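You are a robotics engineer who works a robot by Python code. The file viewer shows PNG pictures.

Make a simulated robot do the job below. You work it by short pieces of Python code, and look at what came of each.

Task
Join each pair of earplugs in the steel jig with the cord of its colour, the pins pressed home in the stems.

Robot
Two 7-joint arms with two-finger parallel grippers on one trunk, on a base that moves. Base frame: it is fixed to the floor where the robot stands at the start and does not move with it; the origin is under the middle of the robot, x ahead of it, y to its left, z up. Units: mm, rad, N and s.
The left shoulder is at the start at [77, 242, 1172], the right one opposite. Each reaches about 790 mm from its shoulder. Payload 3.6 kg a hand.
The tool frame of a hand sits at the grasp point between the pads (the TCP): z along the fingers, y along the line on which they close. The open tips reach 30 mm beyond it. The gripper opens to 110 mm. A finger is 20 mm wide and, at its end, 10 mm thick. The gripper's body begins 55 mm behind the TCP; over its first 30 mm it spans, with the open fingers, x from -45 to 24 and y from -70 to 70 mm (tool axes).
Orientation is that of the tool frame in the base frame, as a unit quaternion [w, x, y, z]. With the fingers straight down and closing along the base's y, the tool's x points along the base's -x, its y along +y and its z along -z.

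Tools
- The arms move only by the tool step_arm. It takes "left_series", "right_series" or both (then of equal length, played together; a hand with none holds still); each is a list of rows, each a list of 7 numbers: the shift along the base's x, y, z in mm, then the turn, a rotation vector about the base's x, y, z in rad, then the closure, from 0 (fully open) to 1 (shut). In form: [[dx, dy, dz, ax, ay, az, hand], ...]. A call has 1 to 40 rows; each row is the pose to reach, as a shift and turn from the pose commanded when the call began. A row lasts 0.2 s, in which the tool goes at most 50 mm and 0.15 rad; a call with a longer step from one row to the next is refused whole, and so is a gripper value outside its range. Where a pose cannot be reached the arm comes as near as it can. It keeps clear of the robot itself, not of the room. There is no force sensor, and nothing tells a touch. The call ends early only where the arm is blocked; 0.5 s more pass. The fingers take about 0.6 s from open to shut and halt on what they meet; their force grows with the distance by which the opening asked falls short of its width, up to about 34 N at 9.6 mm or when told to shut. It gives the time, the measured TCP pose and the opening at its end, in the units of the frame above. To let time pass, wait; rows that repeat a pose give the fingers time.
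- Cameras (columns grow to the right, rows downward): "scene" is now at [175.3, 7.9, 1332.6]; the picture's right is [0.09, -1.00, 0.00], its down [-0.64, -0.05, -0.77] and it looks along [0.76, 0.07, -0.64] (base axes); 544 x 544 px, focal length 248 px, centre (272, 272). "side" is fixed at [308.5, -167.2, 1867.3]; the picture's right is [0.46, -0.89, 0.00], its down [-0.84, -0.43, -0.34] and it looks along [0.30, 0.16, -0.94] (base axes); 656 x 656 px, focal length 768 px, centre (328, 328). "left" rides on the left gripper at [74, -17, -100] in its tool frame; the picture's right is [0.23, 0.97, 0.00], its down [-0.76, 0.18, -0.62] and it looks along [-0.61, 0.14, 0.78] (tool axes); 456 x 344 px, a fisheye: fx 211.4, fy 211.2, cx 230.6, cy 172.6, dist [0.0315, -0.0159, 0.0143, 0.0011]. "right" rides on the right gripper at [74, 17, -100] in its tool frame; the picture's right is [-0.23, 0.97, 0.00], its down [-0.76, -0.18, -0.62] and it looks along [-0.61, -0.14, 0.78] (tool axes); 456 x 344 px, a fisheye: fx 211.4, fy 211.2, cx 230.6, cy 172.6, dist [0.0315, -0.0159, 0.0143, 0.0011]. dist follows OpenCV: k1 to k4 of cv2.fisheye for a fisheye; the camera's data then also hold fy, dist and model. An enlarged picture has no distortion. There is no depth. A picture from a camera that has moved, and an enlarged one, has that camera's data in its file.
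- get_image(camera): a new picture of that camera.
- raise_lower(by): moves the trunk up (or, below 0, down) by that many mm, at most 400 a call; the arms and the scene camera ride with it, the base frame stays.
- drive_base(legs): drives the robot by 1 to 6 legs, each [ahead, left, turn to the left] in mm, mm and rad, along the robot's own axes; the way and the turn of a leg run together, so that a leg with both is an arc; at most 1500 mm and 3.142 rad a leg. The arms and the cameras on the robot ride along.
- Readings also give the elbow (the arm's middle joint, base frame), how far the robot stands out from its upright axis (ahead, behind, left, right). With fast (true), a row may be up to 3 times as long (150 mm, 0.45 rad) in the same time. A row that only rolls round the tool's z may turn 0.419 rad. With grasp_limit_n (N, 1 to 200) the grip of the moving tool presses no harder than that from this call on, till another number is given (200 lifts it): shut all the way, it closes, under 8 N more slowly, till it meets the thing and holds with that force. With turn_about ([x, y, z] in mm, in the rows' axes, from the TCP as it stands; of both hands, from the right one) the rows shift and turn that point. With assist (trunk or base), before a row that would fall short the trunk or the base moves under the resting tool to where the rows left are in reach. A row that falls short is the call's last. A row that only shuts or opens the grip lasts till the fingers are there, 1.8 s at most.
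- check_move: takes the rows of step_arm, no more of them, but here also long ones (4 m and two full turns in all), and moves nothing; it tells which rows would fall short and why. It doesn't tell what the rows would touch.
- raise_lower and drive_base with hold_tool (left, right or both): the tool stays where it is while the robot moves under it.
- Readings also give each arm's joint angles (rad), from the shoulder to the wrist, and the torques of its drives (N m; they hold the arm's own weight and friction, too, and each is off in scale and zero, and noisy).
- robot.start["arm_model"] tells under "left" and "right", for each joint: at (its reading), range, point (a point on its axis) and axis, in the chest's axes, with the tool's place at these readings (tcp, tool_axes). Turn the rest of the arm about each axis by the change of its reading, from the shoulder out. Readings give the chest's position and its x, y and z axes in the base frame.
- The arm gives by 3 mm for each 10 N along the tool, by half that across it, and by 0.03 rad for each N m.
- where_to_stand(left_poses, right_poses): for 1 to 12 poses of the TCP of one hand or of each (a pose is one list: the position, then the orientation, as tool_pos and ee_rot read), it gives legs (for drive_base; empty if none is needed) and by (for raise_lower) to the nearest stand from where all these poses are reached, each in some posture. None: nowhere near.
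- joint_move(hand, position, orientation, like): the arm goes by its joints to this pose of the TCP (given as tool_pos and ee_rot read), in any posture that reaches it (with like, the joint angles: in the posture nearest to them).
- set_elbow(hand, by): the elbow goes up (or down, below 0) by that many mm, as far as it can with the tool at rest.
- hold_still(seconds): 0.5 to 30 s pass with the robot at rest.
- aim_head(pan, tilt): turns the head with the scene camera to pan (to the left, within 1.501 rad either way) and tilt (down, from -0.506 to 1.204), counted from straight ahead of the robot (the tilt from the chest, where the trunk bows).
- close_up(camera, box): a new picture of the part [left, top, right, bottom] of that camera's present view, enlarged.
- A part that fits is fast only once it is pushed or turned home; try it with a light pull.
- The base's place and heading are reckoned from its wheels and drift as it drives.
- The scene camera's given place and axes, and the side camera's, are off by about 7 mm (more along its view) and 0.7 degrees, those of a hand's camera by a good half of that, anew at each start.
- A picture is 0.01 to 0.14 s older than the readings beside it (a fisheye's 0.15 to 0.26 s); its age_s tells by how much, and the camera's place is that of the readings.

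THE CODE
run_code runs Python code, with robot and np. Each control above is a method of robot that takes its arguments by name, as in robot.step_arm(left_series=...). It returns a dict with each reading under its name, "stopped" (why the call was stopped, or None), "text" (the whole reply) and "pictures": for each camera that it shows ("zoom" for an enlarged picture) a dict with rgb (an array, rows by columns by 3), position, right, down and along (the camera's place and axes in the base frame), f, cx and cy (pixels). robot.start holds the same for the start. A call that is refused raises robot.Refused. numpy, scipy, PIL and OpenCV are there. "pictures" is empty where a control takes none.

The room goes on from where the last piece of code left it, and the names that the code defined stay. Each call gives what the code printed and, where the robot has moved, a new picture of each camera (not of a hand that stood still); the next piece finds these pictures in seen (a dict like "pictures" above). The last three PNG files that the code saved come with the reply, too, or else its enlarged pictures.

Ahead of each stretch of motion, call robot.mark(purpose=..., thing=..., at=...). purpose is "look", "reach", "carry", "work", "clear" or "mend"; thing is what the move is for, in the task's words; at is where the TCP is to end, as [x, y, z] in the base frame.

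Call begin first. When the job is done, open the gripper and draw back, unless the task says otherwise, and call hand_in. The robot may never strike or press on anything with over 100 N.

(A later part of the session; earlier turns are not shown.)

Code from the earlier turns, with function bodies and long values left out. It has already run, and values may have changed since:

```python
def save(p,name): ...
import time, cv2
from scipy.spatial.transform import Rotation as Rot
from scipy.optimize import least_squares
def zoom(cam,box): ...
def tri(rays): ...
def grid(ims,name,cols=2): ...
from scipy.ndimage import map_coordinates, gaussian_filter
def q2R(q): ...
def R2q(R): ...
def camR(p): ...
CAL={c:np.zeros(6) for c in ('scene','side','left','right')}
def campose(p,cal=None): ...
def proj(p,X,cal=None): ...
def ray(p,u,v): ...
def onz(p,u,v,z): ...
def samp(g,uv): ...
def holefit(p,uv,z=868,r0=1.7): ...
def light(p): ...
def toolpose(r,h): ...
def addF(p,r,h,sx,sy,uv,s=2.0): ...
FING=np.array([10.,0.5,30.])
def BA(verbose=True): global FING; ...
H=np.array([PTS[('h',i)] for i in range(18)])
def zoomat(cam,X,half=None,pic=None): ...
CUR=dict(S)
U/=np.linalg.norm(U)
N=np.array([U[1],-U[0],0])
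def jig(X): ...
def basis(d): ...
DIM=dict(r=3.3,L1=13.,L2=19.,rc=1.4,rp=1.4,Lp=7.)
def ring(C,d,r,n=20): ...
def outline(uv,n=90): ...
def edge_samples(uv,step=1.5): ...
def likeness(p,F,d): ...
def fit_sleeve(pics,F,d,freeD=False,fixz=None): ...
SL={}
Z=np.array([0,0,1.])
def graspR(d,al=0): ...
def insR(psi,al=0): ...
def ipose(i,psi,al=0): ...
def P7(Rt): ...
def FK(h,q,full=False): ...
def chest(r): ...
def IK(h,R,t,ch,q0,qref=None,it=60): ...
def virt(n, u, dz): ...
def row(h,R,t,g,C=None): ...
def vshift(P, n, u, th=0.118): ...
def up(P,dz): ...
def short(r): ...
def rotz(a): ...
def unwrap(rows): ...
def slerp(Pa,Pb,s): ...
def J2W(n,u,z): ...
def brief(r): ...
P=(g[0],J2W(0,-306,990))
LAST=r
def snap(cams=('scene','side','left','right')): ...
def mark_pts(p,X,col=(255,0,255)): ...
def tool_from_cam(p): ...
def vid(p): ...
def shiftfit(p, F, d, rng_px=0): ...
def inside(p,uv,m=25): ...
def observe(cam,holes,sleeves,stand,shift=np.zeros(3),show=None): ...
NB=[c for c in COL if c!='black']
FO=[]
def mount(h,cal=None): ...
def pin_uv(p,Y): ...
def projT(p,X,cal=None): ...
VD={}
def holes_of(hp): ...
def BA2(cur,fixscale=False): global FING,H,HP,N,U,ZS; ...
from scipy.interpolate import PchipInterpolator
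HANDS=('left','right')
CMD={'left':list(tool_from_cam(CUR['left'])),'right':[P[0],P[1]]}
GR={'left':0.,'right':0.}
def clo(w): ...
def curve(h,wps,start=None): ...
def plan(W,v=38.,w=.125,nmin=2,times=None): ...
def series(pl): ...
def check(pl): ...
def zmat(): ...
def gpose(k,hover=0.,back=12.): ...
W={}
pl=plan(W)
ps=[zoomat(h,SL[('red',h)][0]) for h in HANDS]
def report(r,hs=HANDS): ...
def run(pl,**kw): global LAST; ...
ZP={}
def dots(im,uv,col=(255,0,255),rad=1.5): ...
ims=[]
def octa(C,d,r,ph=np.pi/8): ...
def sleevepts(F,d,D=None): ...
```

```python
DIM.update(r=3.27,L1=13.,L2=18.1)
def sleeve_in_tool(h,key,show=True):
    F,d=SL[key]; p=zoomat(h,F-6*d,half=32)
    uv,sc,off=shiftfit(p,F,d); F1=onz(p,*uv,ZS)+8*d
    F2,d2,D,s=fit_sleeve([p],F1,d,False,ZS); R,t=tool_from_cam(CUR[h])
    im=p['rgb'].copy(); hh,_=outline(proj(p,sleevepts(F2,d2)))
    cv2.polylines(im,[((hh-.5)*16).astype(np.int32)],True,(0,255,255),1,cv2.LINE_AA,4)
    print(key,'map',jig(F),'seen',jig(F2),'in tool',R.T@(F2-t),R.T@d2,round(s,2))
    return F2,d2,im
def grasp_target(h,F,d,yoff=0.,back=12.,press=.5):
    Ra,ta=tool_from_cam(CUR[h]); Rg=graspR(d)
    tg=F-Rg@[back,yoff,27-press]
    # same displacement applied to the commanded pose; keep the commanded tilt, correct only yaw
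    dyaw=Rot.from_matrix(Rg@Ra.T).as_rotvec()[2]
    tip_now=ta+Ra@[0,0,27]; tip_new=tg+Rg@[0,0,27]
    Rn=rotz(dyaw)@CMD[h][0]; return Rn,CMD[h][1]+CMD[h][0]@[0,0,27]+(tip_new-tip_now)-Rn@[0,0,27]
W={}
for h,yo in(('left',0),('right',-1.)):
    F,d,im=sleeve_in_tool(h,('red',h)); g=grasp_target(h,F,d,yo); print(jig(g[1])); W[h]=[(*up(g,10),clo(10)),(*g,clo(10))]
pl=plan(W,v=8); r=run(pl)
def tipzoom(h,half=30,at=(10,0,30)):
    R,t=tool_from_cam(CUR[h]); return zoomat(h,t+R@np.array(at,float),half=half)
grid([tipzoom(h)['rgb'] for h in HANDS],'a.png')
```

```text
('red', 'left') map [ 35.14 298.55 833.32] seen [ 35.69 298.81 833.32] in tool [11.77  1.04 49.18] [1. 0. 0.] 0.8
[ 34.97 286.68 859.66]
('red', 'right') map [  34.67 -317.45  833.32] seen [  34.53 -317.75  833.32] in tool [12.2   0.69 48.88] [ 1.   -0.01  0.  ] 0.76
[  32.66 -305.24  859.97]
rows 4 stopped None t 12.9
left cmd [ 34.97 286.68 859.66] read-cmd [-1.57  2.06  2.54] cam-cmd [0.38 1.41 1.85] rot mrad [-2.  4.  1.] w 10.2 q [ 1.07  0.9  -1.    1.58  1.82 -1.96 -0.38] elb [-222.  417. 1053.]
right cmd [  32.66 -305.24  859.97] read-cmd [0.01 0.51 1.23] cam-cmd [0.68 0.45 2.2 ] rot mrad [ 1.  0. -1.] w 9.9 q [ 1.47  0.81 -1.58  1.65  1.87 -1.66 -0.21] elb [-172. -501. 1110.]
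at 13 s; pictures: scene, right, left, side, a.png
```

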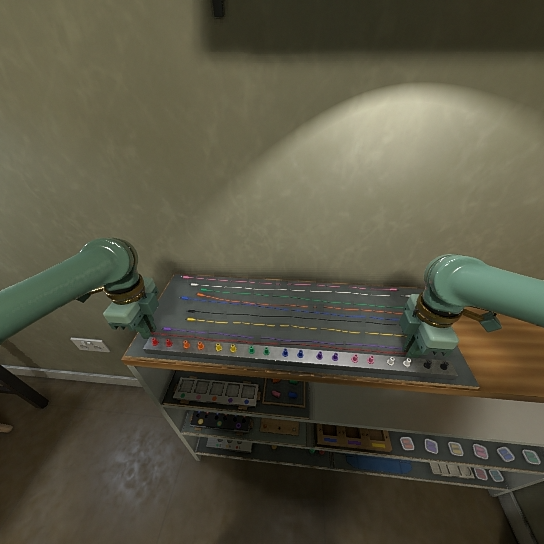

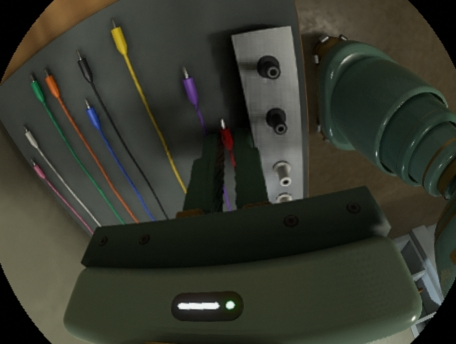

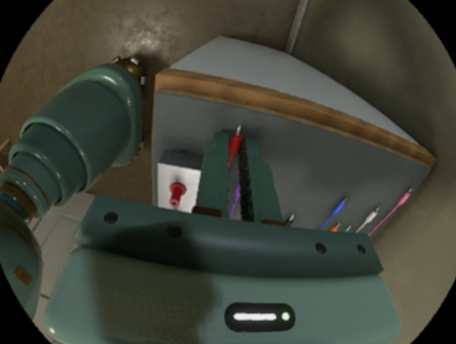

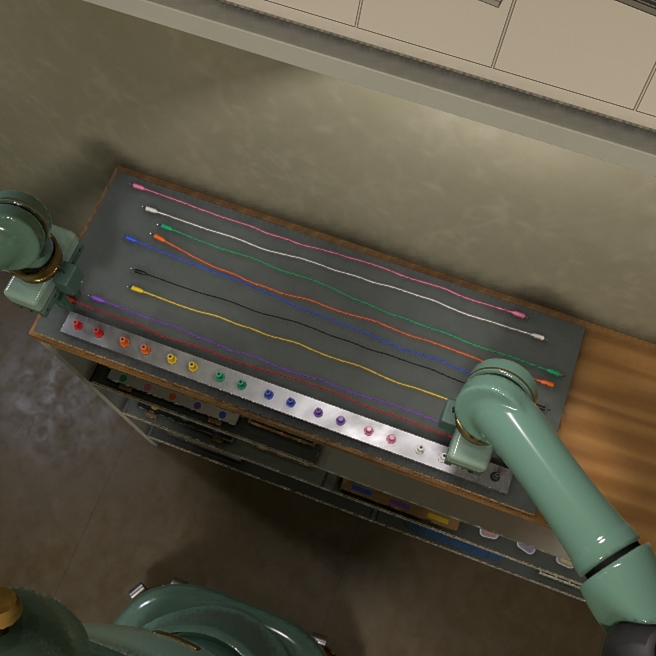

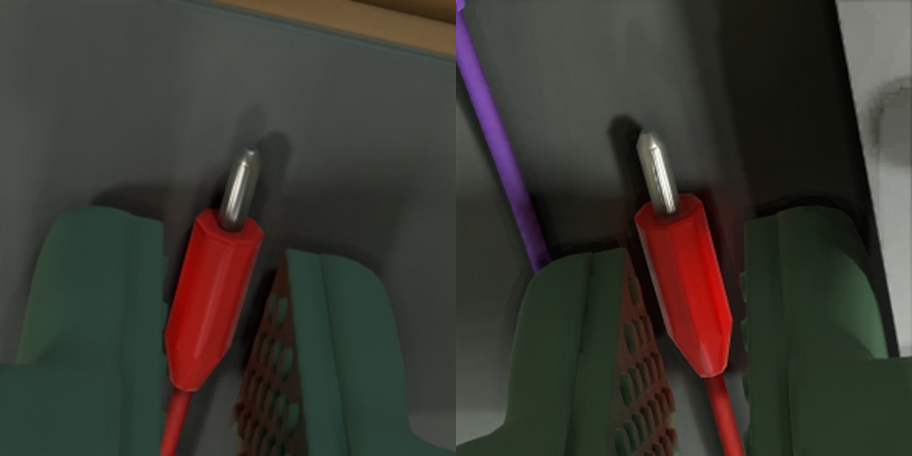

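```python
print(LAST['text'])
observe('left',[0],[(c,'left') for c in('red','blue','pink')],1,shift=N*.3)
observe('right',[17,16,15,14],[(c,'right') for c in NB if c not in('purple','white')],1)
BA2(1,True)
for h in HANDS:
    p=CUR[h]; c=CAL[h]+VD[vid(p)]; R=camR(p); Rc_=R@Rot.from_rotvec(c[3:]).as_matrix(); o=p['position']+R@c[:3]
    Rm,tm=mount(h); Rt=Rc_@Rm.T; tt=o-Rt@tm
    print(h,'tool',jig(tt),'sleeve in tool',Rt.T@(SL[('red',h)][0]-tt))
grid([zoomat('scene',SL[('red',h)][0],half=14)['rgb'] for h in HANDS]+[zoomat('side',SL[('red',h)][0],half=30)['rgb'] for h in HANDS],'a.png')
```

```text
time: 12.9
left_tool_pos: [507.8, 351.2, 862.2]
left_ee_rot: [-0.001, 0.666, 0.746, -0.002]
left_width: 10.2
left_joint angles: [1.073, 0.895, -0.998, 1.583, 1.822, -1.962, -0.375]
left_joint torques: [13.53, 3.49, 8.37, 2.27, 0.07, 0.14, -0.05]
left_elbow: [239.3, 448.7, 1053.4]
right_tool_pos: [577.2, -238.2, 861.2]
right_ee_rot: [0.0, 0.75, -0.662, 0.0]
right_width: 9.9
right_joint angles: [1.466, 0.813, -1.578, 1.651, 1.874, -1.663, -0.213]
right_joint torques: [12.78, 1.37, 4.96, 0.91, 0.07, -0.02, -0.03]
right_elbow: [397.0, -457.6, 1109.8]
left joints allow a turn about the tool's z of: [2.618, -3.316]
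right joints allow a turn about the tool's z of: [3.316, -2.793]
trunk travel left (down, up): [-288.0, 475.0]
robot x, y, heading: [40.8, -45.7, 0.123]
stands out: [570.0, 312.0, 546.0, 514.0]
chest position: [97.0, -41.1, 1174.3]
chest axes: [[0.9799, 0.121, -0.1588], [-0.1226, 0.9925, -0.0002], [0.1576, 0.0197, 0.9873]]
head pan, tilt: [0.086, 0.698]
h 0 [ -6.5 -12. ] 2.71 35 False | red [-0.2  -1.09] 0.85 True | blue [-0.64 -1.48] 0.74 True | pink [-1.45 -1.41] 0.62 True | 
h 17 [ 4.06 -4.38] 1.84 87 True | h 16 [ 3.03 -6.96] 1.83 94 True | h 15 [ 2.87 -6.96] 1.85 116 True | h 14 [ 0.63 -0.62] 1.72 0 False | red [ 0.52 -0.59] 0.66 True | orange [ 1.15 -0.11] 0.64 True | yellow [0.99 0.05] 0.9 True | green [1.24 0.01] 0.54 True | blue [ 1.02 -0.06] 0.82 True | pink [ 0.99 -0.05] 0.61 True | 
scene [-2.95  3.57 14.82] [ 0.05 -0.68  0.07] sd [0.41 0.47 0.34]
side [1.76 1.47 2.93] [-0.02  0.2   0.33] sd [0.78 1.15 0.47]
left [-2.53 -3.43 -3.58] [ 0.09  0.   -0.14] sd [0.22 0.34 0.37]
right [ 0.79 -0.57 -4.41] [-0.05  0.    0.19] sd [0.18 0.26 0.36]
fing [ 9.75  0.85 29.97] [0.06 0.07 0.3 ] HP [478.9777, 310.2333, 862.9772, 0.1183, 32.0018, 40.0064] [0.35 0.28 0.41 0.07 0.01 0.01] zs 833.0031369422808 0.43231659219658447 drift {0: array([-0.77, -0.8 , -1.39])}
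('scene', np.float64(175.3), np.float64(7.9), np.float64(1332.6)) 0 33 rms 0.17 [-0.13  0.18  0.17 -0.27  0.16  0.04]
('left', np.float64(345.0), np.float64(216.6), np.float64(1276.1)) 0 26 rms 0.17 [-0.02 -0.31 -0.05  1.54 -0.26  0.44]
('right', np.float64(315.8), np.float64(-112.6), np.float64(1259.3)) 0 25 rms 0.25 [ 0.04 -0.24  1.    0.14 -0.62 -1.  ]
('side', np.float64(308.5), np.float64(-167.2), np.float64(1867.3)) 0 29 rms 0.29 [0. 0. 0. 0. 0. 0.]
('scene', np.float64(213.5), np.float64(-19.6), np.float64(1332.2)) 1 34 rms 0.18 [ 0.32 -0.14  0.95  0.22  0.4   0.13]
('right', np.float64(534.9), np.float64(-318.5), np.float64(1089.2)) 1 14 rms 0.36 [ 0.44  0.07 -0.1  -1.17  0.35  1.66]
('left', np.float64(484.4), np.float64(420.8), np.float64(982.7)) 1 5 rms 0.42 [-0.44 -0.22 -0.23 -0.53 -1.4   0.93]
('right', np.float64(571.9), np.float64(-313.6), np.float64(982.4)) 1 11 rms 0.52 [ 0.12  0.02  0.17 -0.36 -0.4  -0.88]
('left', np.float64(484.9), np.float64(422.1), np.float64(961.6)) 1 3 rms 0.32 [-0.21  0.7  -0.47 -1.13  0.68  0.3 ]
('right', np.float64(570.1), np.float64(-313.4), np.float64(962.2)) 1 9 rms 0.55 [-0.46  0.62 -0.52  0.63  0.72  1.59]
finger res [[ 0.06  0.14 -0.43  0.07 -0.7   0.65  0.1  -0.05  1.01 -0.48 -0.73  0.66 -0.51 -0.42 -0.42 -0.24  0.56  0.44]
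 [ 0.71  0.77 -0.54 -1.05  0.37 -0.   -0.17 -0.46 -0.27  0.15  0.06 -0.09 -0.03 -0.03 -0.1   0.3   0.24 -0.43]]
left tool [ 35.38 287.79 862.4 ] sleeve in tool [11.   -0.16 29.38]
right tool [  33.86 -304.69  862.91] sleeve in tool [12.65 -0.79 29.89]
at 13 s; pictures: a.png
```

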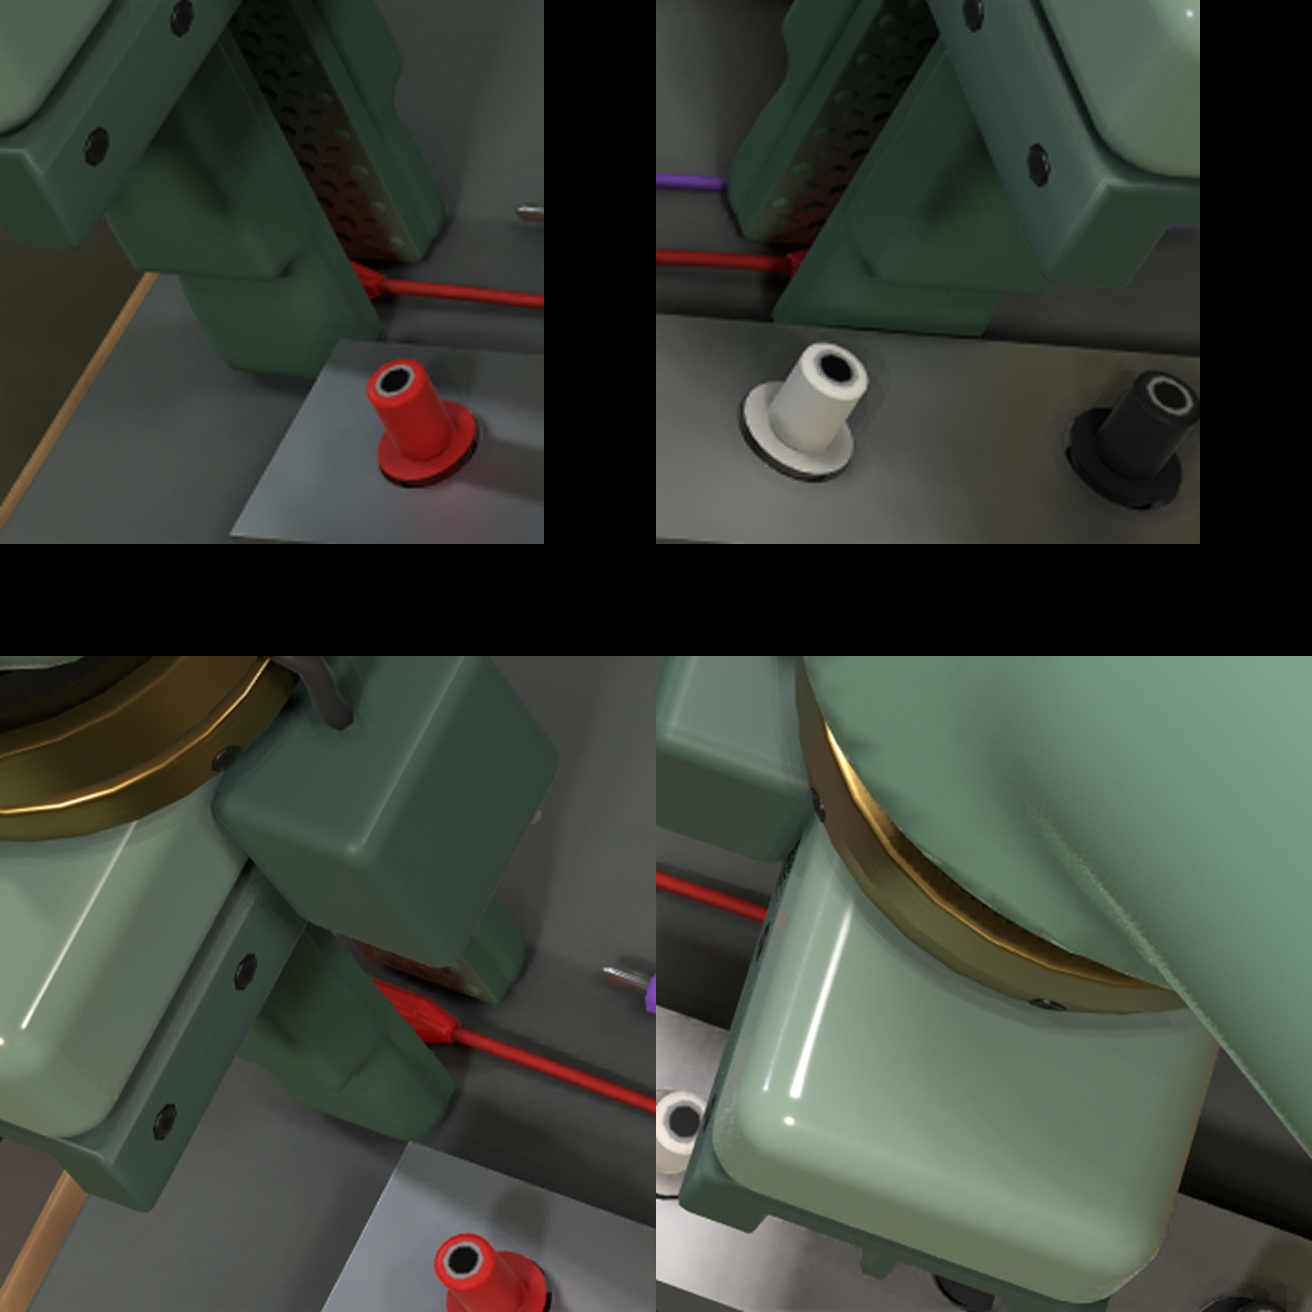

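```python
def resect(h,holes,sleeves,verbose=True):
    """true tool pose from known points in the hand camera (present view)"""
    obs=[]
    for i in holes:
        p=zoomat(h,H[i]); uv=proj(p,H[i]); x,s=holefit(p,uv,z=H[i][2],r0=1.8)
        if s>25 and abs(x[2]-1.8)<.25: obs.append((p,H[i],x[:2],.5))
    for k in sleeves:
        F,d=SL[k]; p=zoomat(h,F-8*d); uv,sc,off=shiftfit(p,F,d)
        if sc>.55: obs.append((p,F-8*d,uv,1.))
    def res(x):
        cal={h:CAL[h]+x*[1,1,1,.001,.001,.001]}
        return np.concatenate([(proj(p,X,cal)-uv)/s for p,X,uv,s in obs]+[x/[1,1,1,2,2,2]])
    s=least_squares(res,np.zeros(6),loss='soft_l1',f_scale=2.); cal={h:CAL[h]+s.x*[1,1,1,.001,.001,.001]}
    Rc_,o=campose(CUR[h],cal); Rm,tm=mount(h); Rt=Rc_@Rm.T; tt=o-Rt@tm
    if verbose: print(h,'n',len(obs),'rms',np.sqrt(np.mean(s.fun**2)).round(2),'tool',jig(tt),'minus cmd',jig(tt)-jig(CMD[h][1]))
    return Rt,tt
snap(); print([CUR[h]['position'] for h in HANDS],[CUR[h]['age_s'] for h in HANDS])
resect('right',[17,16,15],[(c,'right') for c in('yellow','blue','orange','pink')])
r=robot.hold_still(seconds=.5); LAST=r; snap(); report(r); print(r['time'],r['left_joint torques'],r['right_joint torques'])
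resect('right',[17,16,15],[(c,'right') for c in('yellow','blue','orange','pink')])
resect('left',[0],[(c,'left') for c in('red','blue','pink')])
grid([tipzoom(h)['rgb'] for h in HANDS],'a.png')
```

```text
[array([484.9, 422.1, 961.6]), array([ 570.1, -313.4,  962.2])] [0.186, 0.203]
right n 7 rms 0.44 tool [  33.86 -304.69  862.89] minus cmd [1.05 0.47 2.93]
left cmd [ 35.03 286.76 859.66] read-cmd [-1.68  1.98  2.44] cam-cmd [0.18 1.35 1.74] rot mrad [-1.  4.  1.] w 10.2 q [ 1.07  0.9  -1.    1.58  1.82 -1.96 -0.37] elb [-222.  417. 1053.]
right cmd [  32.81 -305.16  859.97] read-cmd [0.01 0.51 1.23] cam-cmd [0.66 0.47 2.22] rot mrad [ 1. -1. -1.] w 9.9 q [ 1.46  0.81 -1.58  1.65  1.87 -1.66 -0.21] elb [-174. -501. 1110.]
13.4 [14.14, 4.06, 8.42, 2.88, 0.16, 0.05, -0.08] [13.64, 1.89, 4.63, 1.26, 0.11, 0.04, 0.04]
right n 7 rms 0.31 tool [  33.48 -304.58  861.53] minus cmd [0.67 0.58 1.57]
left n 4 rms 0.42 tool [ 35.27 287.62 861.18] minus cmd [0.24 0.86 1.53]
at 13 s; pictures: scene, side, a.png
```

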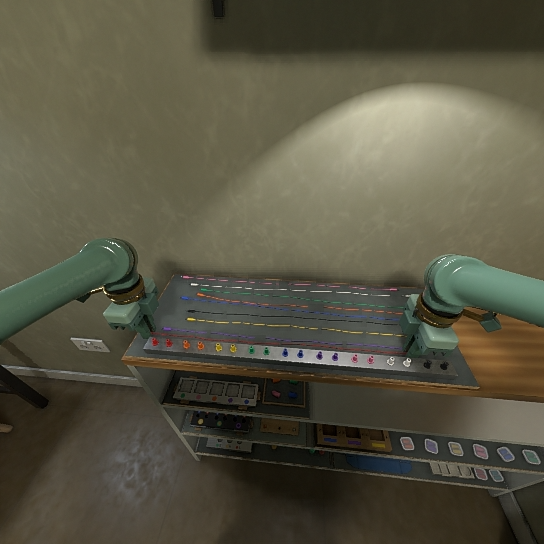

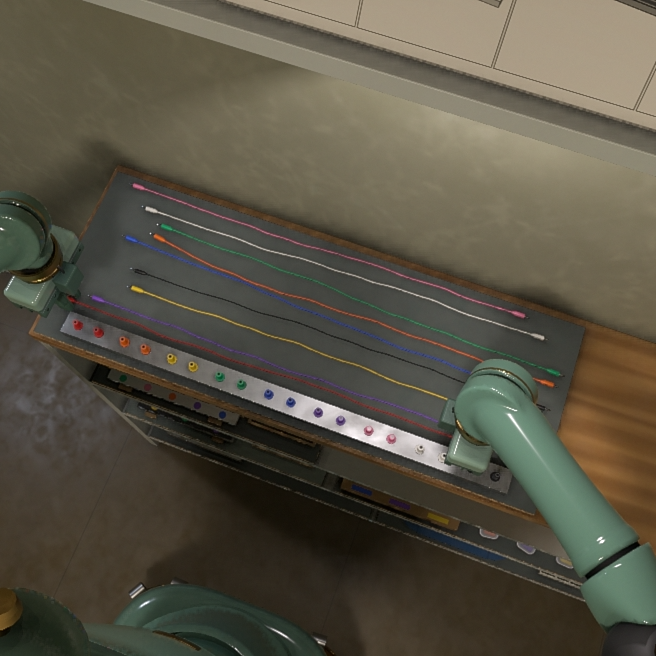

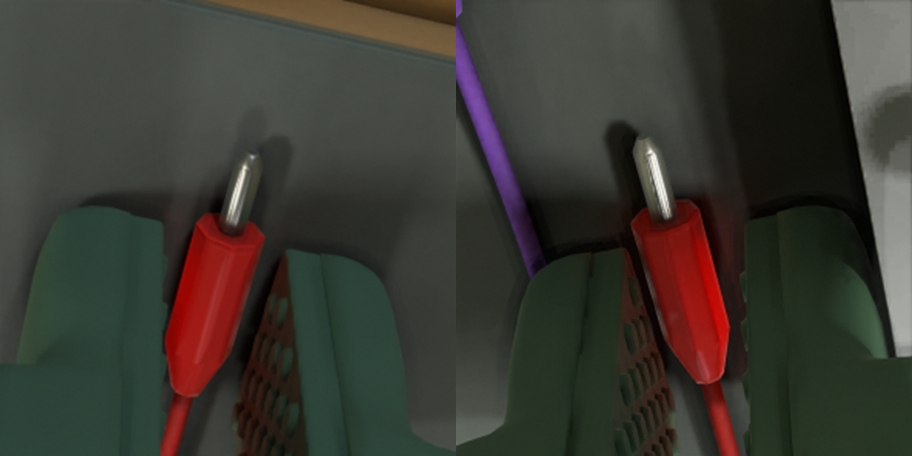

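```python
pl={}
for h in HANDS:
    R,t=CMD[h]; t=t-Z*1.0+(R[:,0]*-.8 if h=='left' else 0)
    pl[h]=[(R,t,GR[h]),(R,t,1.)]
r=run(pl,grasp_limit_n=30)
print(r['left_joint torques'],r['right_joint torques'])
resect('right',[17,16,15],[(c,'right') for c in('yellow','blue','orange','pink')])
resect('left',[0],[(c,'left') for c in('blue','pink')])
grid([tipzoom(h,20)['rgb'] for h in HANDS]+[zoomat('side',SL[('red','left')][0],half=22)['rgb'][100:556,100:556],zoomat('scene',SL[('red','right')][0],half=14)['rgb'][:456,:456]],'a.png')
```

```text
rows 2 stopped None t 14.5
left cmd [ 35.02 285.96 858.66] read-cmd [-0.04  1.27  1.04] cam-cmd [-1.31  1.28  0.48] rot mrad [-1.  1.  1.] w 5.2 q [ 1.07  0.9  -1.    1.59  1.81 -1.96 -0.38] elb [-223.  418. 1054.]
right cmd [  32.81 -305.16  858.97] read-cmd [0.31 0.48 2.13] cam-cmd [0.98 0.21 3.14] rot mrad [ 3. -9. -3.] w 5.1 q [ 1.46  0.82 -1.58  1.66  1.86 -1.66 -0.21] elb [-174. -499. 1110.]
[13.86, 3.16, 7.86, 2.2, 0.19, 0.07, -0.03] [12.41, 1.24, 4.58, 1.1, 0.37, 0.0, 0.0]
right n 7 rms 0.38 tool [  33.77 -304.7   861.41] minus cmd [0.97 0.46 2.45]
left n 2 rms 0.36 tool [ 34.45 287.19 859.87] minus cmd [-0.57  1.23  1.21]
at 14 s; pictures: scene, right, left, side, a.png
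```

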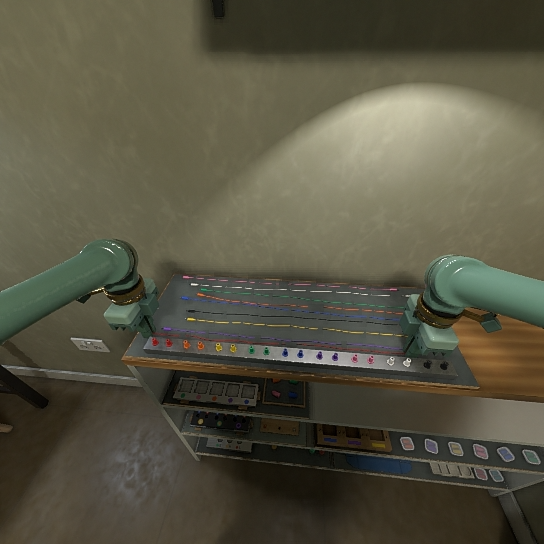

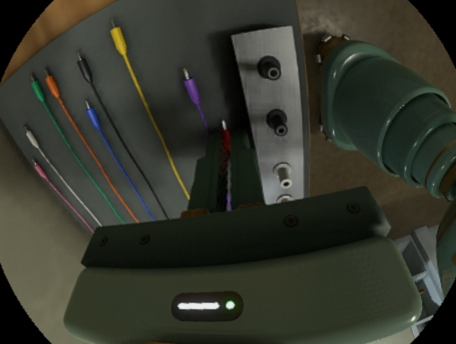

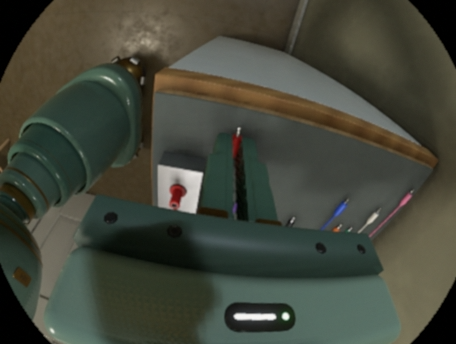

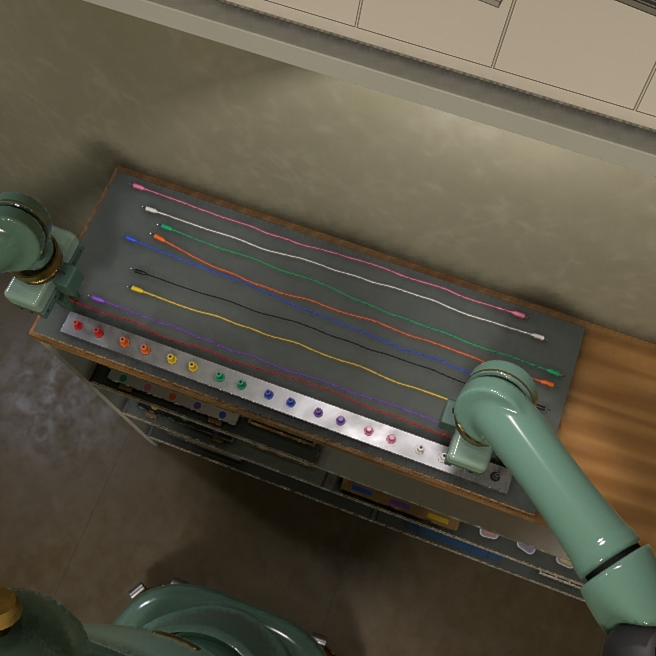

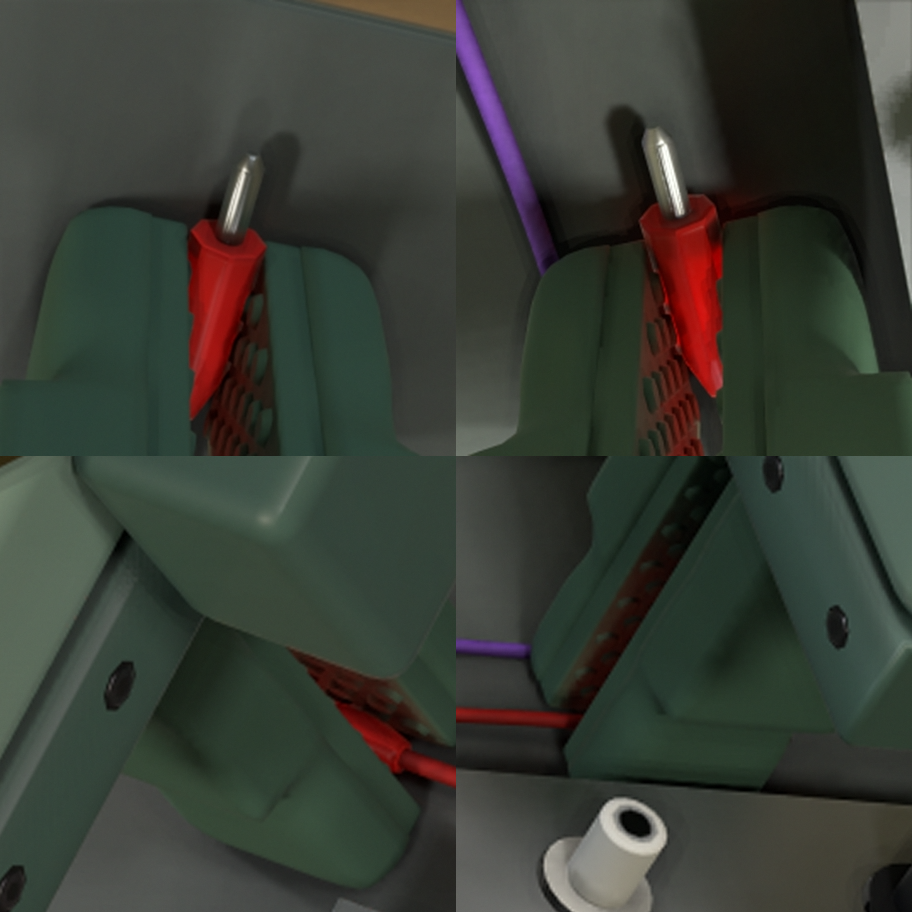

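```python
def boxpts(x,y,z,n=3): return np.array([[a,b,c] for a in np.linspace(*x,n) for b in np.linspace(*y,n) for c in np.linspace(*z,n)])
def handpts(h):
    s=-1 if h=='left' else 1
    a=np.linspace(0,2*np.pi,12,endpoint=False)
    return dict(fing=boxpts((-10,10),(-14,14),(-55,30)),body=np.vstack([boxpts((-24,24),(-60,60),(-110,-55),5),boxpts((-48,-24),(-18,18),(-100,-55))]),
      wrist=np.vstack([np.c_[48*np.cos(a),48*np.sin(a),np.full(12,z)] for z in(-125,-160,-200)]),cam=boxpts((62,100),(s*19-20,s*19+20),(-130,-88)))
def boxdist(Q,lo,hi): return np.linalg.norm(np.maximum(0,np.maximum(np.array(lo)-Q,Q-np.array(hi))),axis=1).min()
def clearance(pl,ztop=863,verbose=True):
    out={}
    for h in pl:
        hp=handpts(h)
        for part,Pp in hp.items():
            Q=[jig(t+Pp@R.T) for R,t,g in pl[h]]
            tb=[boxdist(q,(-40,-900,0),(275,325,830)) for q in Q]; jg=[boxdist(q,(-8,-365,830),(8,258,ztop)) for q in Q]; wl=[275-q[:,0].max() for q in Q]
            out[h,part]=(round(min(tb)),int(np.argmin(tb)),round(min(jg)),int(np.argmin(jg)),round(min(wl)))
    if verbose: print('(table,row,plugs,row,wall)',{k[0][0]+'-'+k[1]:v for k,v in out.items()})
    if len(pl)==2:
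        from scipy.spatial.distance import cdist
        A_={h:np.vstack([v for k,v in handpts(h).items() if k!='fing']) for h in pl}
        d=[cdist(a[1]+A_['left']@a[0].T,b[1]+A_['right']@b[0].T).min() for a,b in zip(pl['left'],pl['right'])]; print('hand gap',round(min(d)),int(np.argmin(d)))
PSI={'left':-.62,'right':.62}
TIP={'left':np.array([19.3,0,27.2]),'right':np.array([20.4,0,28.4])}
def at_tip(h,R,X): return R,np.asarray(X)-R@TIP[h]
def hoverpose(h,i,dz,du=0.,dn=0.): return at_tip(h,insR(PSI[h]),H[i]+Z*dz+U*du+N*dn)
def Rmix(h,s): return slerp((CMD[h][0],0),(insR(PSI[h]),0),s)[0]
def wp(h,s,n,u,z,g=1.): return (*at_tip(h,Rmix(h,s),J2W(n,u,z)),g)
print([jig(CMD[h][1]+CMD[h][0]@TIP[h]) for h in HANDS],jig(H[:2]))
W={'left':[wp('left',0,36,290,862),wp('left',.25,38,275,895),wp('left',.6,28,275,905),wp('left',.9,10,265,900),(*hoverpose('left',0,20,3),1.),(*hoverpose('left',0,8),1.)],
   'right':[wp('right',0,38,-315,865),wp('right',.25,70,-220,925),wp('right',.6,80,-30,935),wp('right',.9,45,150,915),(*hoverpose('right',1,20,-5),1.),(*hoverpose('right',1,8),1.)]}
pl=plan(W,v=32,w=.11,times=[3,1,1,1,4,3]); print(len(pl['left'])); clearance(pl); print(check(pl))
for a,b in zip(pl['left'],pl['right']): print(jig(a[1]+a[0]@TIP['left']).round(),jig(b[1]+b[0]@TIP['right']).round())
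```

```text
[array([ 35.11, 305.26, 831.46]), array([  32.94, -325.56,  830.57])] [[  0.   251.54 862.98]
 [ -0.   219.54 862.98]]
27
(table,row,plugs,row,wall) {'l-fing': (2, 0, 14, 3, 218), 'l-body': (37, 26, 54, 0, 179), 'l-wrist': (80, 26, 124, 0, 191), 'l-cam': (49, 19, 105, 26, 238), 'r-fing': (2, 0, 11, 0, 177), 'r-body': (37, 26, 25, 26, 158), 'r-wrist': (71, 26, 75, 18, 183), 'r-cam': (22, 19, 28, 16, 230)}
hand gap 31 26
every row is in reach
[ 35. 303. 835.] [  33. -325.  834.]
[ 36. 297. 844.] [  34. -323.  843.]
[ 36. 292. 854.] [  36. -319.  855.]
[ 36. 290. 864.] [  39. -313.  868.]
[ 36. 286. 874.] [  46. -298.  885.]
[ 37. 282. 884.] [  56. -273.  904.]
[ 37. 278. 891.] [  66. -244.  919.]
[ 38. 275. 895.] [  70. -216.  925.]
[ 38. 273. 897.] [  72. -186.  928.]
[ 36. 274. 899.] [  74. -154.  930.]
[ 34. 275. 901.] [  76. -119.  931.]
[ 32. 276. 903.] [ 77. -84. 933.]
[ 29. 276. 904.] [ 79. -49. 934.]
[ 27. 274. 905.] [ 80. -16. 935.]
[ 24. 272. 905.] [ 78.  19. 934.]
[ 21. 270. 905.] [ 72.  55. 931.]
[ 17. 268. 904.] [ 65.  89. 927.]
[ 14. 267. 902.] [ 56. 120. 921.]
[ 11. 265. 900.] [ 47. 146. 916.]
[  8. 264. 898.] [ 36. 167. 910.]
[  4. 261. 894.] [ 21. 187. 901.]
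[  1. 257. 889.] [  8. 204. 892.]
[  0. 255. 884.] [  0. 214. 884.]
[ -0. 254. 880.] [  0. 217. 879.]
[ -0. 252. 876.] [  0. 219. 875.]
[ -0. 252. 872.] [  0. 219. 872.]
[ -0. 252. 871.] [  0. 220. 871.]
at 14 s; pictures: scene, side
```

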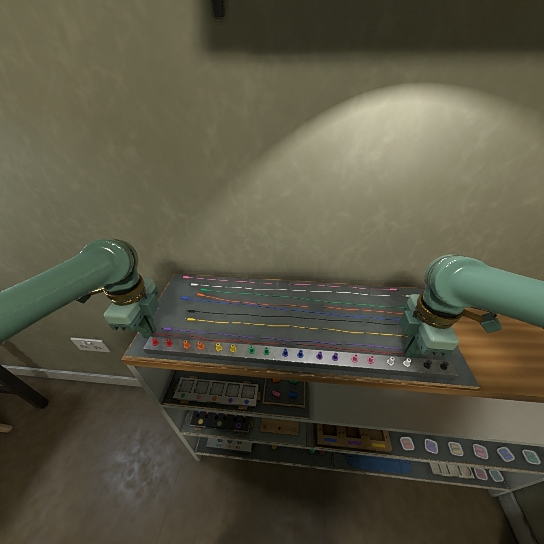

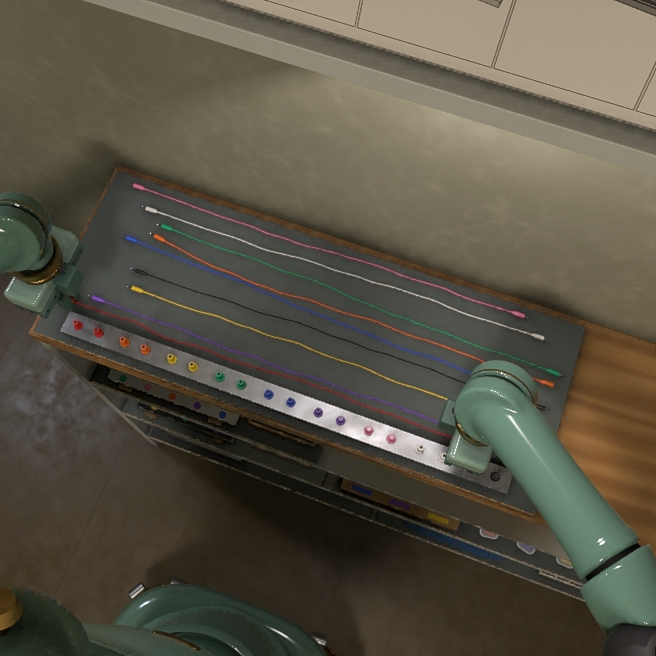

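```python
robot.mark(purpose='carry',thing='red cord to the red earplugs',at=[float(a) for a in hoverpose('left',0,0)[1]])
W1={h:W[h][:3] for h in HANDS}
W1['right'][2]=wp('right',.68,75,20,938); W1['left'][2]=wp('left',.68,25,272,905)
pl=plan(W1,v=32,w=.11,times=[3,1,1]); clearance(pl); print(check(pl))
r=run(pl)
grid([zoom('side',[40,200,440,600])['rgb'],zoom('scene',[110,240,330,460])['rgb']],'a.png')
```

```text
(table,row,plugs,row,wall) {'l-fing': (2, 0, 14, 3, 218), 'l-body': (87, 0, 54, 0, 179), 'l-wrist': (138, 15, 124, 0, 191), 'l-cam': (79, 15, 124, 0, 238), 'r-fing': (2, 0, 11, 0, 181), 'r-body': (87, 0, 54, 0, 158), 'r-wrist': (155, 15, 123, 15, 183), 'r-cam': (86, 15, 59, 15, 230)}
hand gap 253 15
every row is in reach
rows 16 stopped None t 18.1
left cmd [ 11.77 280.59 934.38] read-cmd [0.27 1.72 1.72] cam-cmd [0.86 1.25 1.92] rot mrad [-1.  2.  2.] w 5.2 q [ 0.14  1.3  -0.26  1.9   2.21 -0.6  -1.01] elb [-379.  487. 1081.]
right cmd [ 61.22  11.15 968.89] read-cmd [ 1.24 -0.29 -0.69] cam-cmd [ 2.03  0.07 -1.12] rot mrad [2. 4. 1.] w 5.1 q [ 1.11  0.37 -1.23  1.85  0.71 -1.    0.74] elb [-148. -379. 1006.]
at 18 s; pictures: scene, right, left, side, a.png
```

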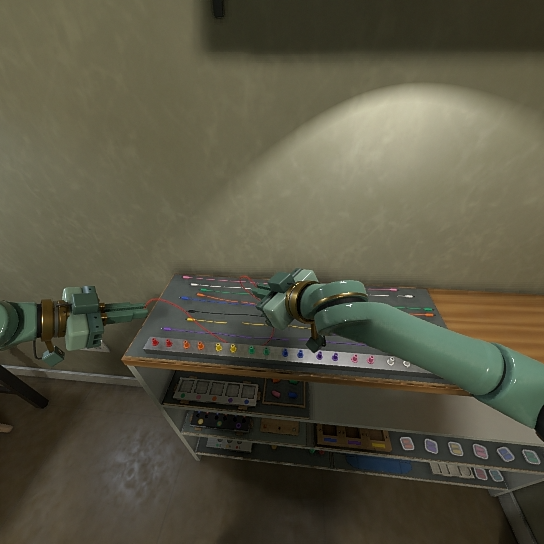

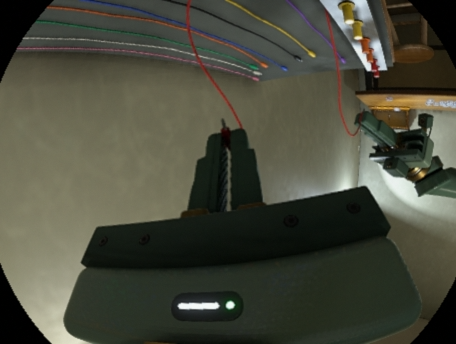

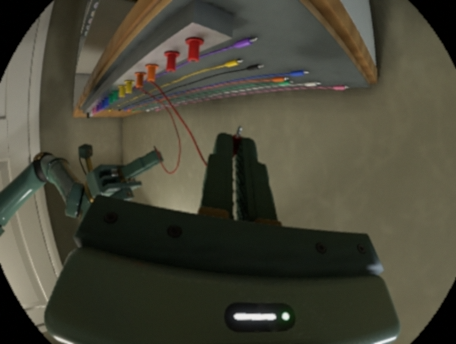

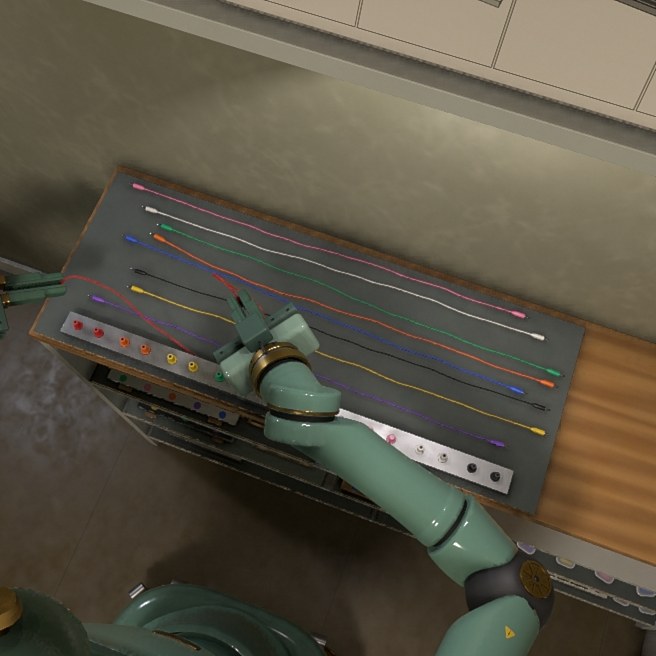

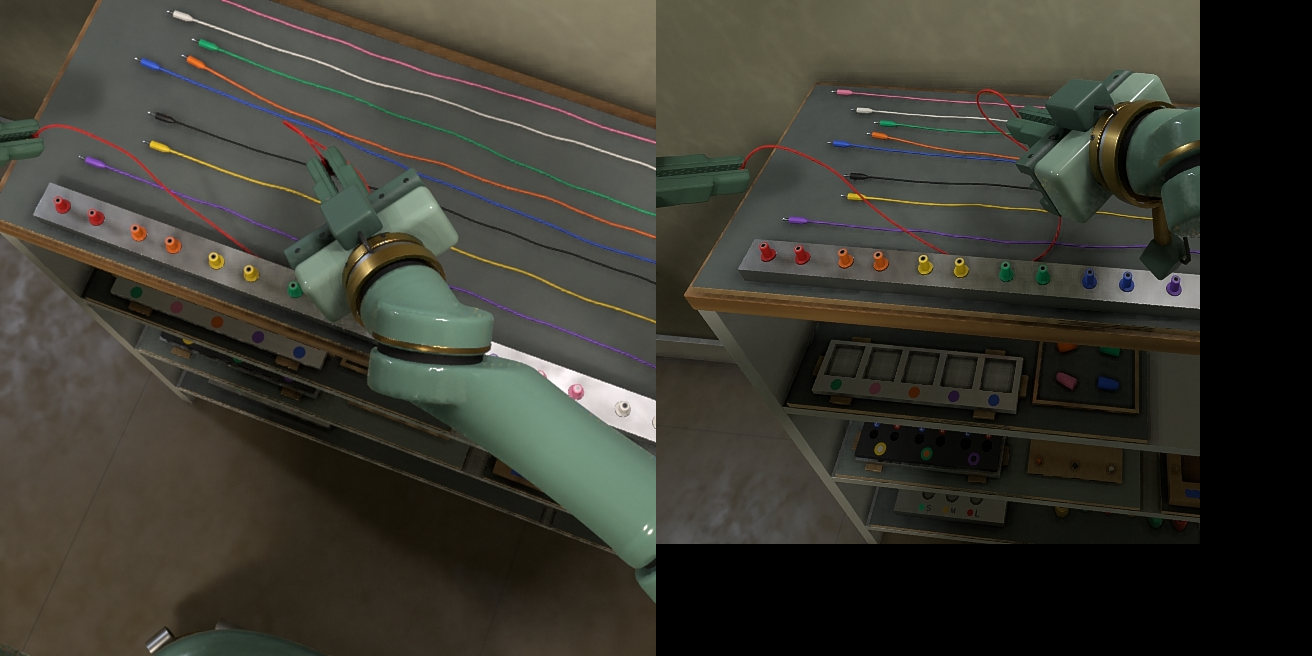

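```python
def settle(pl,n=1):
    return {h:pl[h]+[pl[h][-1]]*n for h in pl}
W2={'left':[wp('left',.6,10,265,900),(*hoverpose('left',0,20,3),1.),(*hoverpose('left',0,7),1.)],
   'right':[wp('right',.6,35,140,928),(*hoverpose('right',1,20,-5),1.),(*hoverpose('right',1,7),1.)]}
pl=settle(plan(W2,v=30,w=.11,times=[1,4,3])); clearance(pl); print(check(pl))
r=run(pl)
def stemzooms(i0,half=26):
    return {(h,i):zoomat(h,H[i]+Z*5,half=half) for i in(i0,i0+1) for h in HANDS}
ZP=stemzooms(0)
grid([mark_pts(p,H)[::-1,::-1] for p in ZP.values()],'a.png')
```

```text
(table,row,plugs,row,wall) {'l-fing': (49, 12, 16, 12, 234), 'l-body': (37, 12, 72, 12, 249), 'l-wrist': (80, 12, 142, 12, 306), 'l-cam': (51, 5, 105, 12, 329), 'r-fing': (50, 12, 17, 12, 187), 'r-body': (36, 12, 25, 12, 202), 'r-wrist': (71, 12, 91, 6, 258), 'r-cam': (39, 5, 44, 2, 282)}
hand gap 31 12
every row is in reach
rows 14 stopped None t 21.7
left cmd [-22.14 267.35 889.28] read-cmd [-1.17  1.43  2.12] cam-cmd [-1.12  0.86  0.9 ] rot mrad [-1. -4.  4.] w 5.2 q [-0.21  0.65  0.13  1.86  2.5  -0.64 -1.54] elb [-464.  381.  933.]
right cmd [-23.11 203.04 890.38] read-cmd [1.69 0.26 0.02] cam-cmd [1.16 0.08 0.31] rot mrad [-3.  1.  1.] w 5.1 q [ 0.72 -0.25 -1.43  1.2  -0.84 -0.91  1.85] elb [-239. -189.  923.]
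at 22 s; pictures: scene, right, left, side, a.png
```

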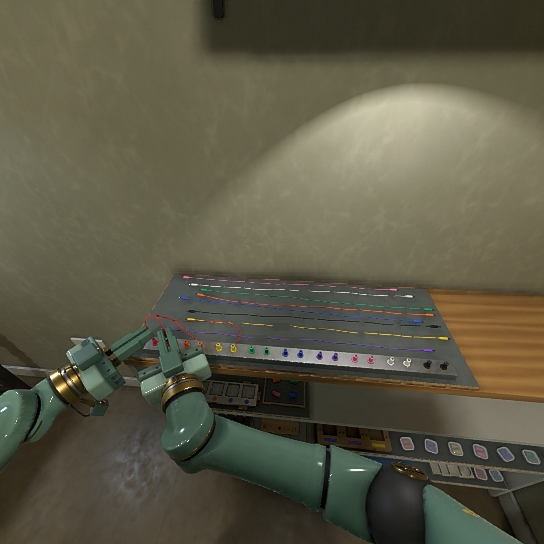

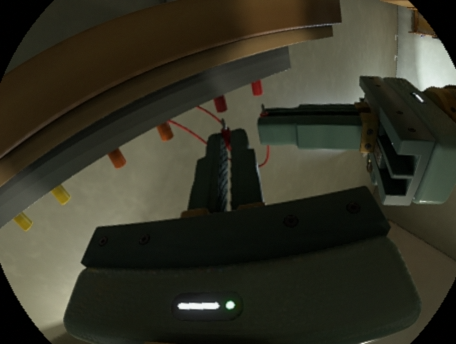

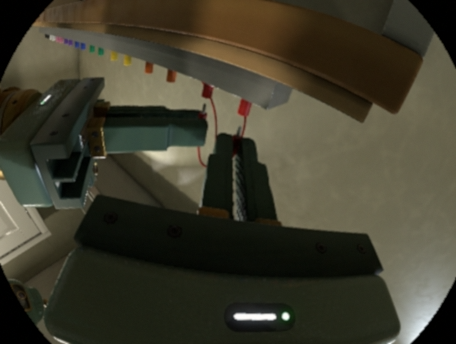

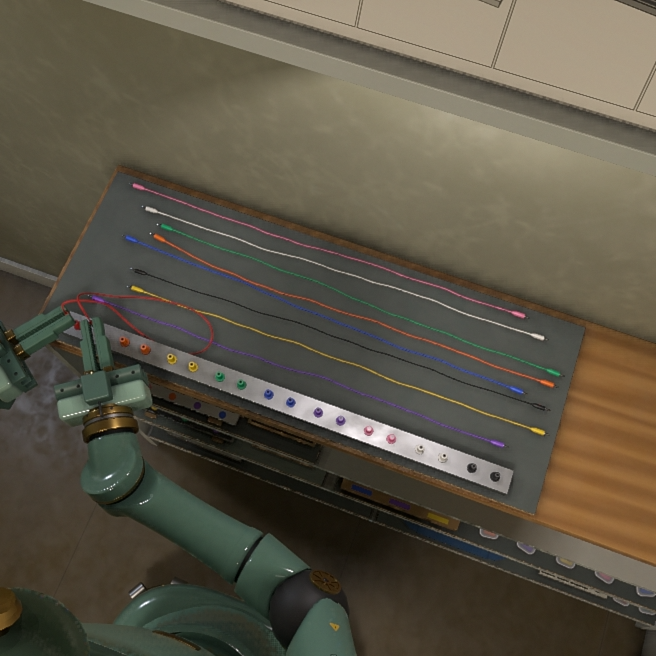

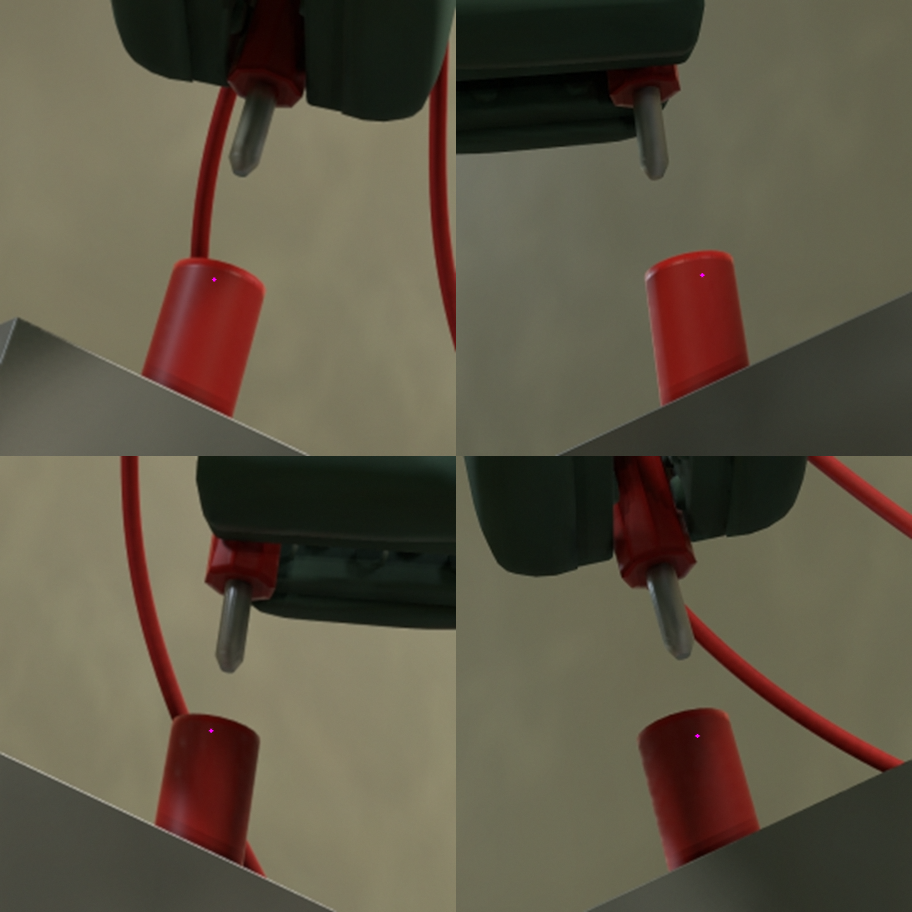

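```python
PX=16.; AA=np.arange(-11,11,1/PX)+.5/PX; BB=np.arange(20,-9,-1/PX)-.5/PX
def rectify(p,X):
    R,o=campose(p); f=X-o; elev=np.arctan2(f[2],np.hypot(f[0],f[1])); f[2]=0; f/=np.linalg.norm(f); a=np.cross(f,Z)
    G=X+AA[None,:,None]*a+BB[:,None,None]*Z; uv=proj(p,G)
    im=cv2.remap(p['rgb'],(uv[...,0]-.5).astype(np.float32),(uv[...,1]-.5).astype(np.float32),cv2.INTER_CUBIC)
    return im,a,f,elev
def gradx(im):
    g=np.stack([gaussian_filter(np.sqrt(im[...,k].astype(float)+4),1.2,order=(0,1)) for k in range(3)],-1); return g
def grady(im):
    return np.stack([gaussian_filter(np.sqrt(im[...,k].astype(float)+4),1.2,order=(1,0)) for k in range(3)],-1)
def pair(gx,b0,b1,w0,w1,c0,c1,slopes=(0,)):
    rows=np.where((BB>=b0)&(BB<=b1))[0]; best=(-1,)
    for sl in slopes:
        prof=np.stack([np.mean([np.interp(AA+sl*(BB[r]-b0),AA,gx[r,:,k]) for r in rows],0) for k in range(3)],-1); m=np.linalg.norm(prof,axis=1)
        cs=np.arange(c0,c1,.02); ws=np.arange(w0,w1,.04)
        Sc=np.sqrt(np.interp(cs[:,None]-ws/2,AA,m)*np.interp(cs[:,None]+ws/2,AA,m)); i,j=np.unravel_index(Sc.argmax(),Sc.shape)
        if Sc[i,j]>best[0]: best=(Sc[i,j],cs[i],ws[j],sl)
    return best
def hedge(gy,c,hw,b0,b1,curve=None):
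    cols=np.where(np.abs(AA-c)<hw)[0]
    prof=np.stack([np.mean([np.interp(-(BB+(curve(AA[j]-c) if curve else 0)),-BB,gy[:,j,k]) for j in cols],0) for k in range(3)],-1); m=np.linalg.norm(prof,axis=1)
    m[(BB<b0)|(BB>b1)]=0; return BB[m.argmax()]
def ap(a): return int(round((a-AA[0])*PX))
def bp(b): return int(round((BB[0]-b)*PX))
def measure(i,gap,half=26,search=3.2,verbose=True):
    out=[];ims=[]
    for h in HANDS:
        p=zoomat(h,H[i]+Z*5,half=half); im,a,f,el=rectify(p,H[i]); gx=gradx(im); gy=grady(im); te=np.tan(el)
        ss,sc,sw,_=pair(gx,-3.,-.8,7.0,8.2,-3,3)
        st_=hedge(gy,sc,2.,-1.5,4.5,lambda x:te*(np.sqrt(3.6**2-x**2)-3.6))-3.6*te
        ps,pc,pw,sl=pair(gx,gap+2.,gap+5.5,2.15,2.7,sc-search,sc+search,np.arange(-.12,.121,.02))
        pt=hedge(gy,pc-sl*2,.45,max(gap-3.,st_+3.6*te+.4),gap+2.5)
        ps,pc,pw,sl=pair(gx,pt+1.8,pt+5.5,2.15,2.7,pc-.6,pc+.6,np.arange(-.12,.121,.02)); pc0=pc-sl*1.8
        out.append((a,f,te,sc,st_,pc0,pt,sl))
        if verbose: print(' ',i,h,'stem c %.2f w %.2f top %.2f | pin c %.2f w %.2f tip %.2f slope %.2f'%(sc,sw,st_,pc0,pw,pt,sl))
        im=np.clip((im/255.)**.75*290,0,255).astype(np.uint8)
        for x in(sc-sw/2,sc+sw/2): cv2.line(im,(ap(x),bp(-3)),(ap(x),bp(-.8)),(0,255,255),1)
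        cv2.line(im,(ap(sc),bp(-8)),(ap(sc),bp(st_+3.6*te)),(0,255,255),1)
        for x in(-pw/2,pw/2): cv2.line(im,(ap(pc+x),bp(pt+1.8)),(ap(pc+x+sl*3.7),bp(pt+5.5)),(255,0,255),1)
        cv2.line(im,(ap(pc0),bp(pt)),(ap(pc0),bp(pt-1.2)),(255,0,255),1)
        ims.append(im)
    A_=np.array([o[0][:2] for o in out]); off=np.r_[np.linalg.solve(A_,[o[5]-o[3] for o in out]),0]
    hz=[o[6]-o[4]+(off@o[1])*o[2]+.5*o[2] for o in out]; off[2]=np.mean(hz)
    tilt=np.r_[np.linalg.solve(A_,[o[7] for o in out]),0]
    print('hole',i,'pin minus hole: N %.2f U %.2f z %.2f'%(off@N,off@U,off[2]),np.round(hz,2),'lean N %.2f U %.2f'%(tilt@N,tilt@U))
    return off,tilt,ims
M={h:measure(i,7.5) for i,h in enumerate(HANDS)}
grid(M['left'][2]+M['right'][2],'a.png',4)
```

```text
0 left stem c 0.40 w 7.48 top 0.13 | pin c -2.74 w 2.19 tip 8.84 slope 0.00
  0 right stem c -0.98 w 7.36 top 0.92 | pin c -2.50 w 2.19 tip 9.03 slope 0.00
hole 0 pin minus hole: N 1.20 U 2.91 z 9.00 [8.83 9.16] lean N 0.00 U -0.00
  1 left stem c 0.44 w 7.44 top 0.04 | pin c 0.60 w 2.43 tip 5.28 slope -0.02
  1 right stem c -0.96 w 7.36 top 0.89 | pin c 0.76 w 2.19 tip 6.47 slope 0.00
hole 1 pin minus hole: N 1.35 U -1.23 z 6.02 [6.04 5.99] lean N 0.02 U 0.01
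at 22 s; pictures: a.png
```

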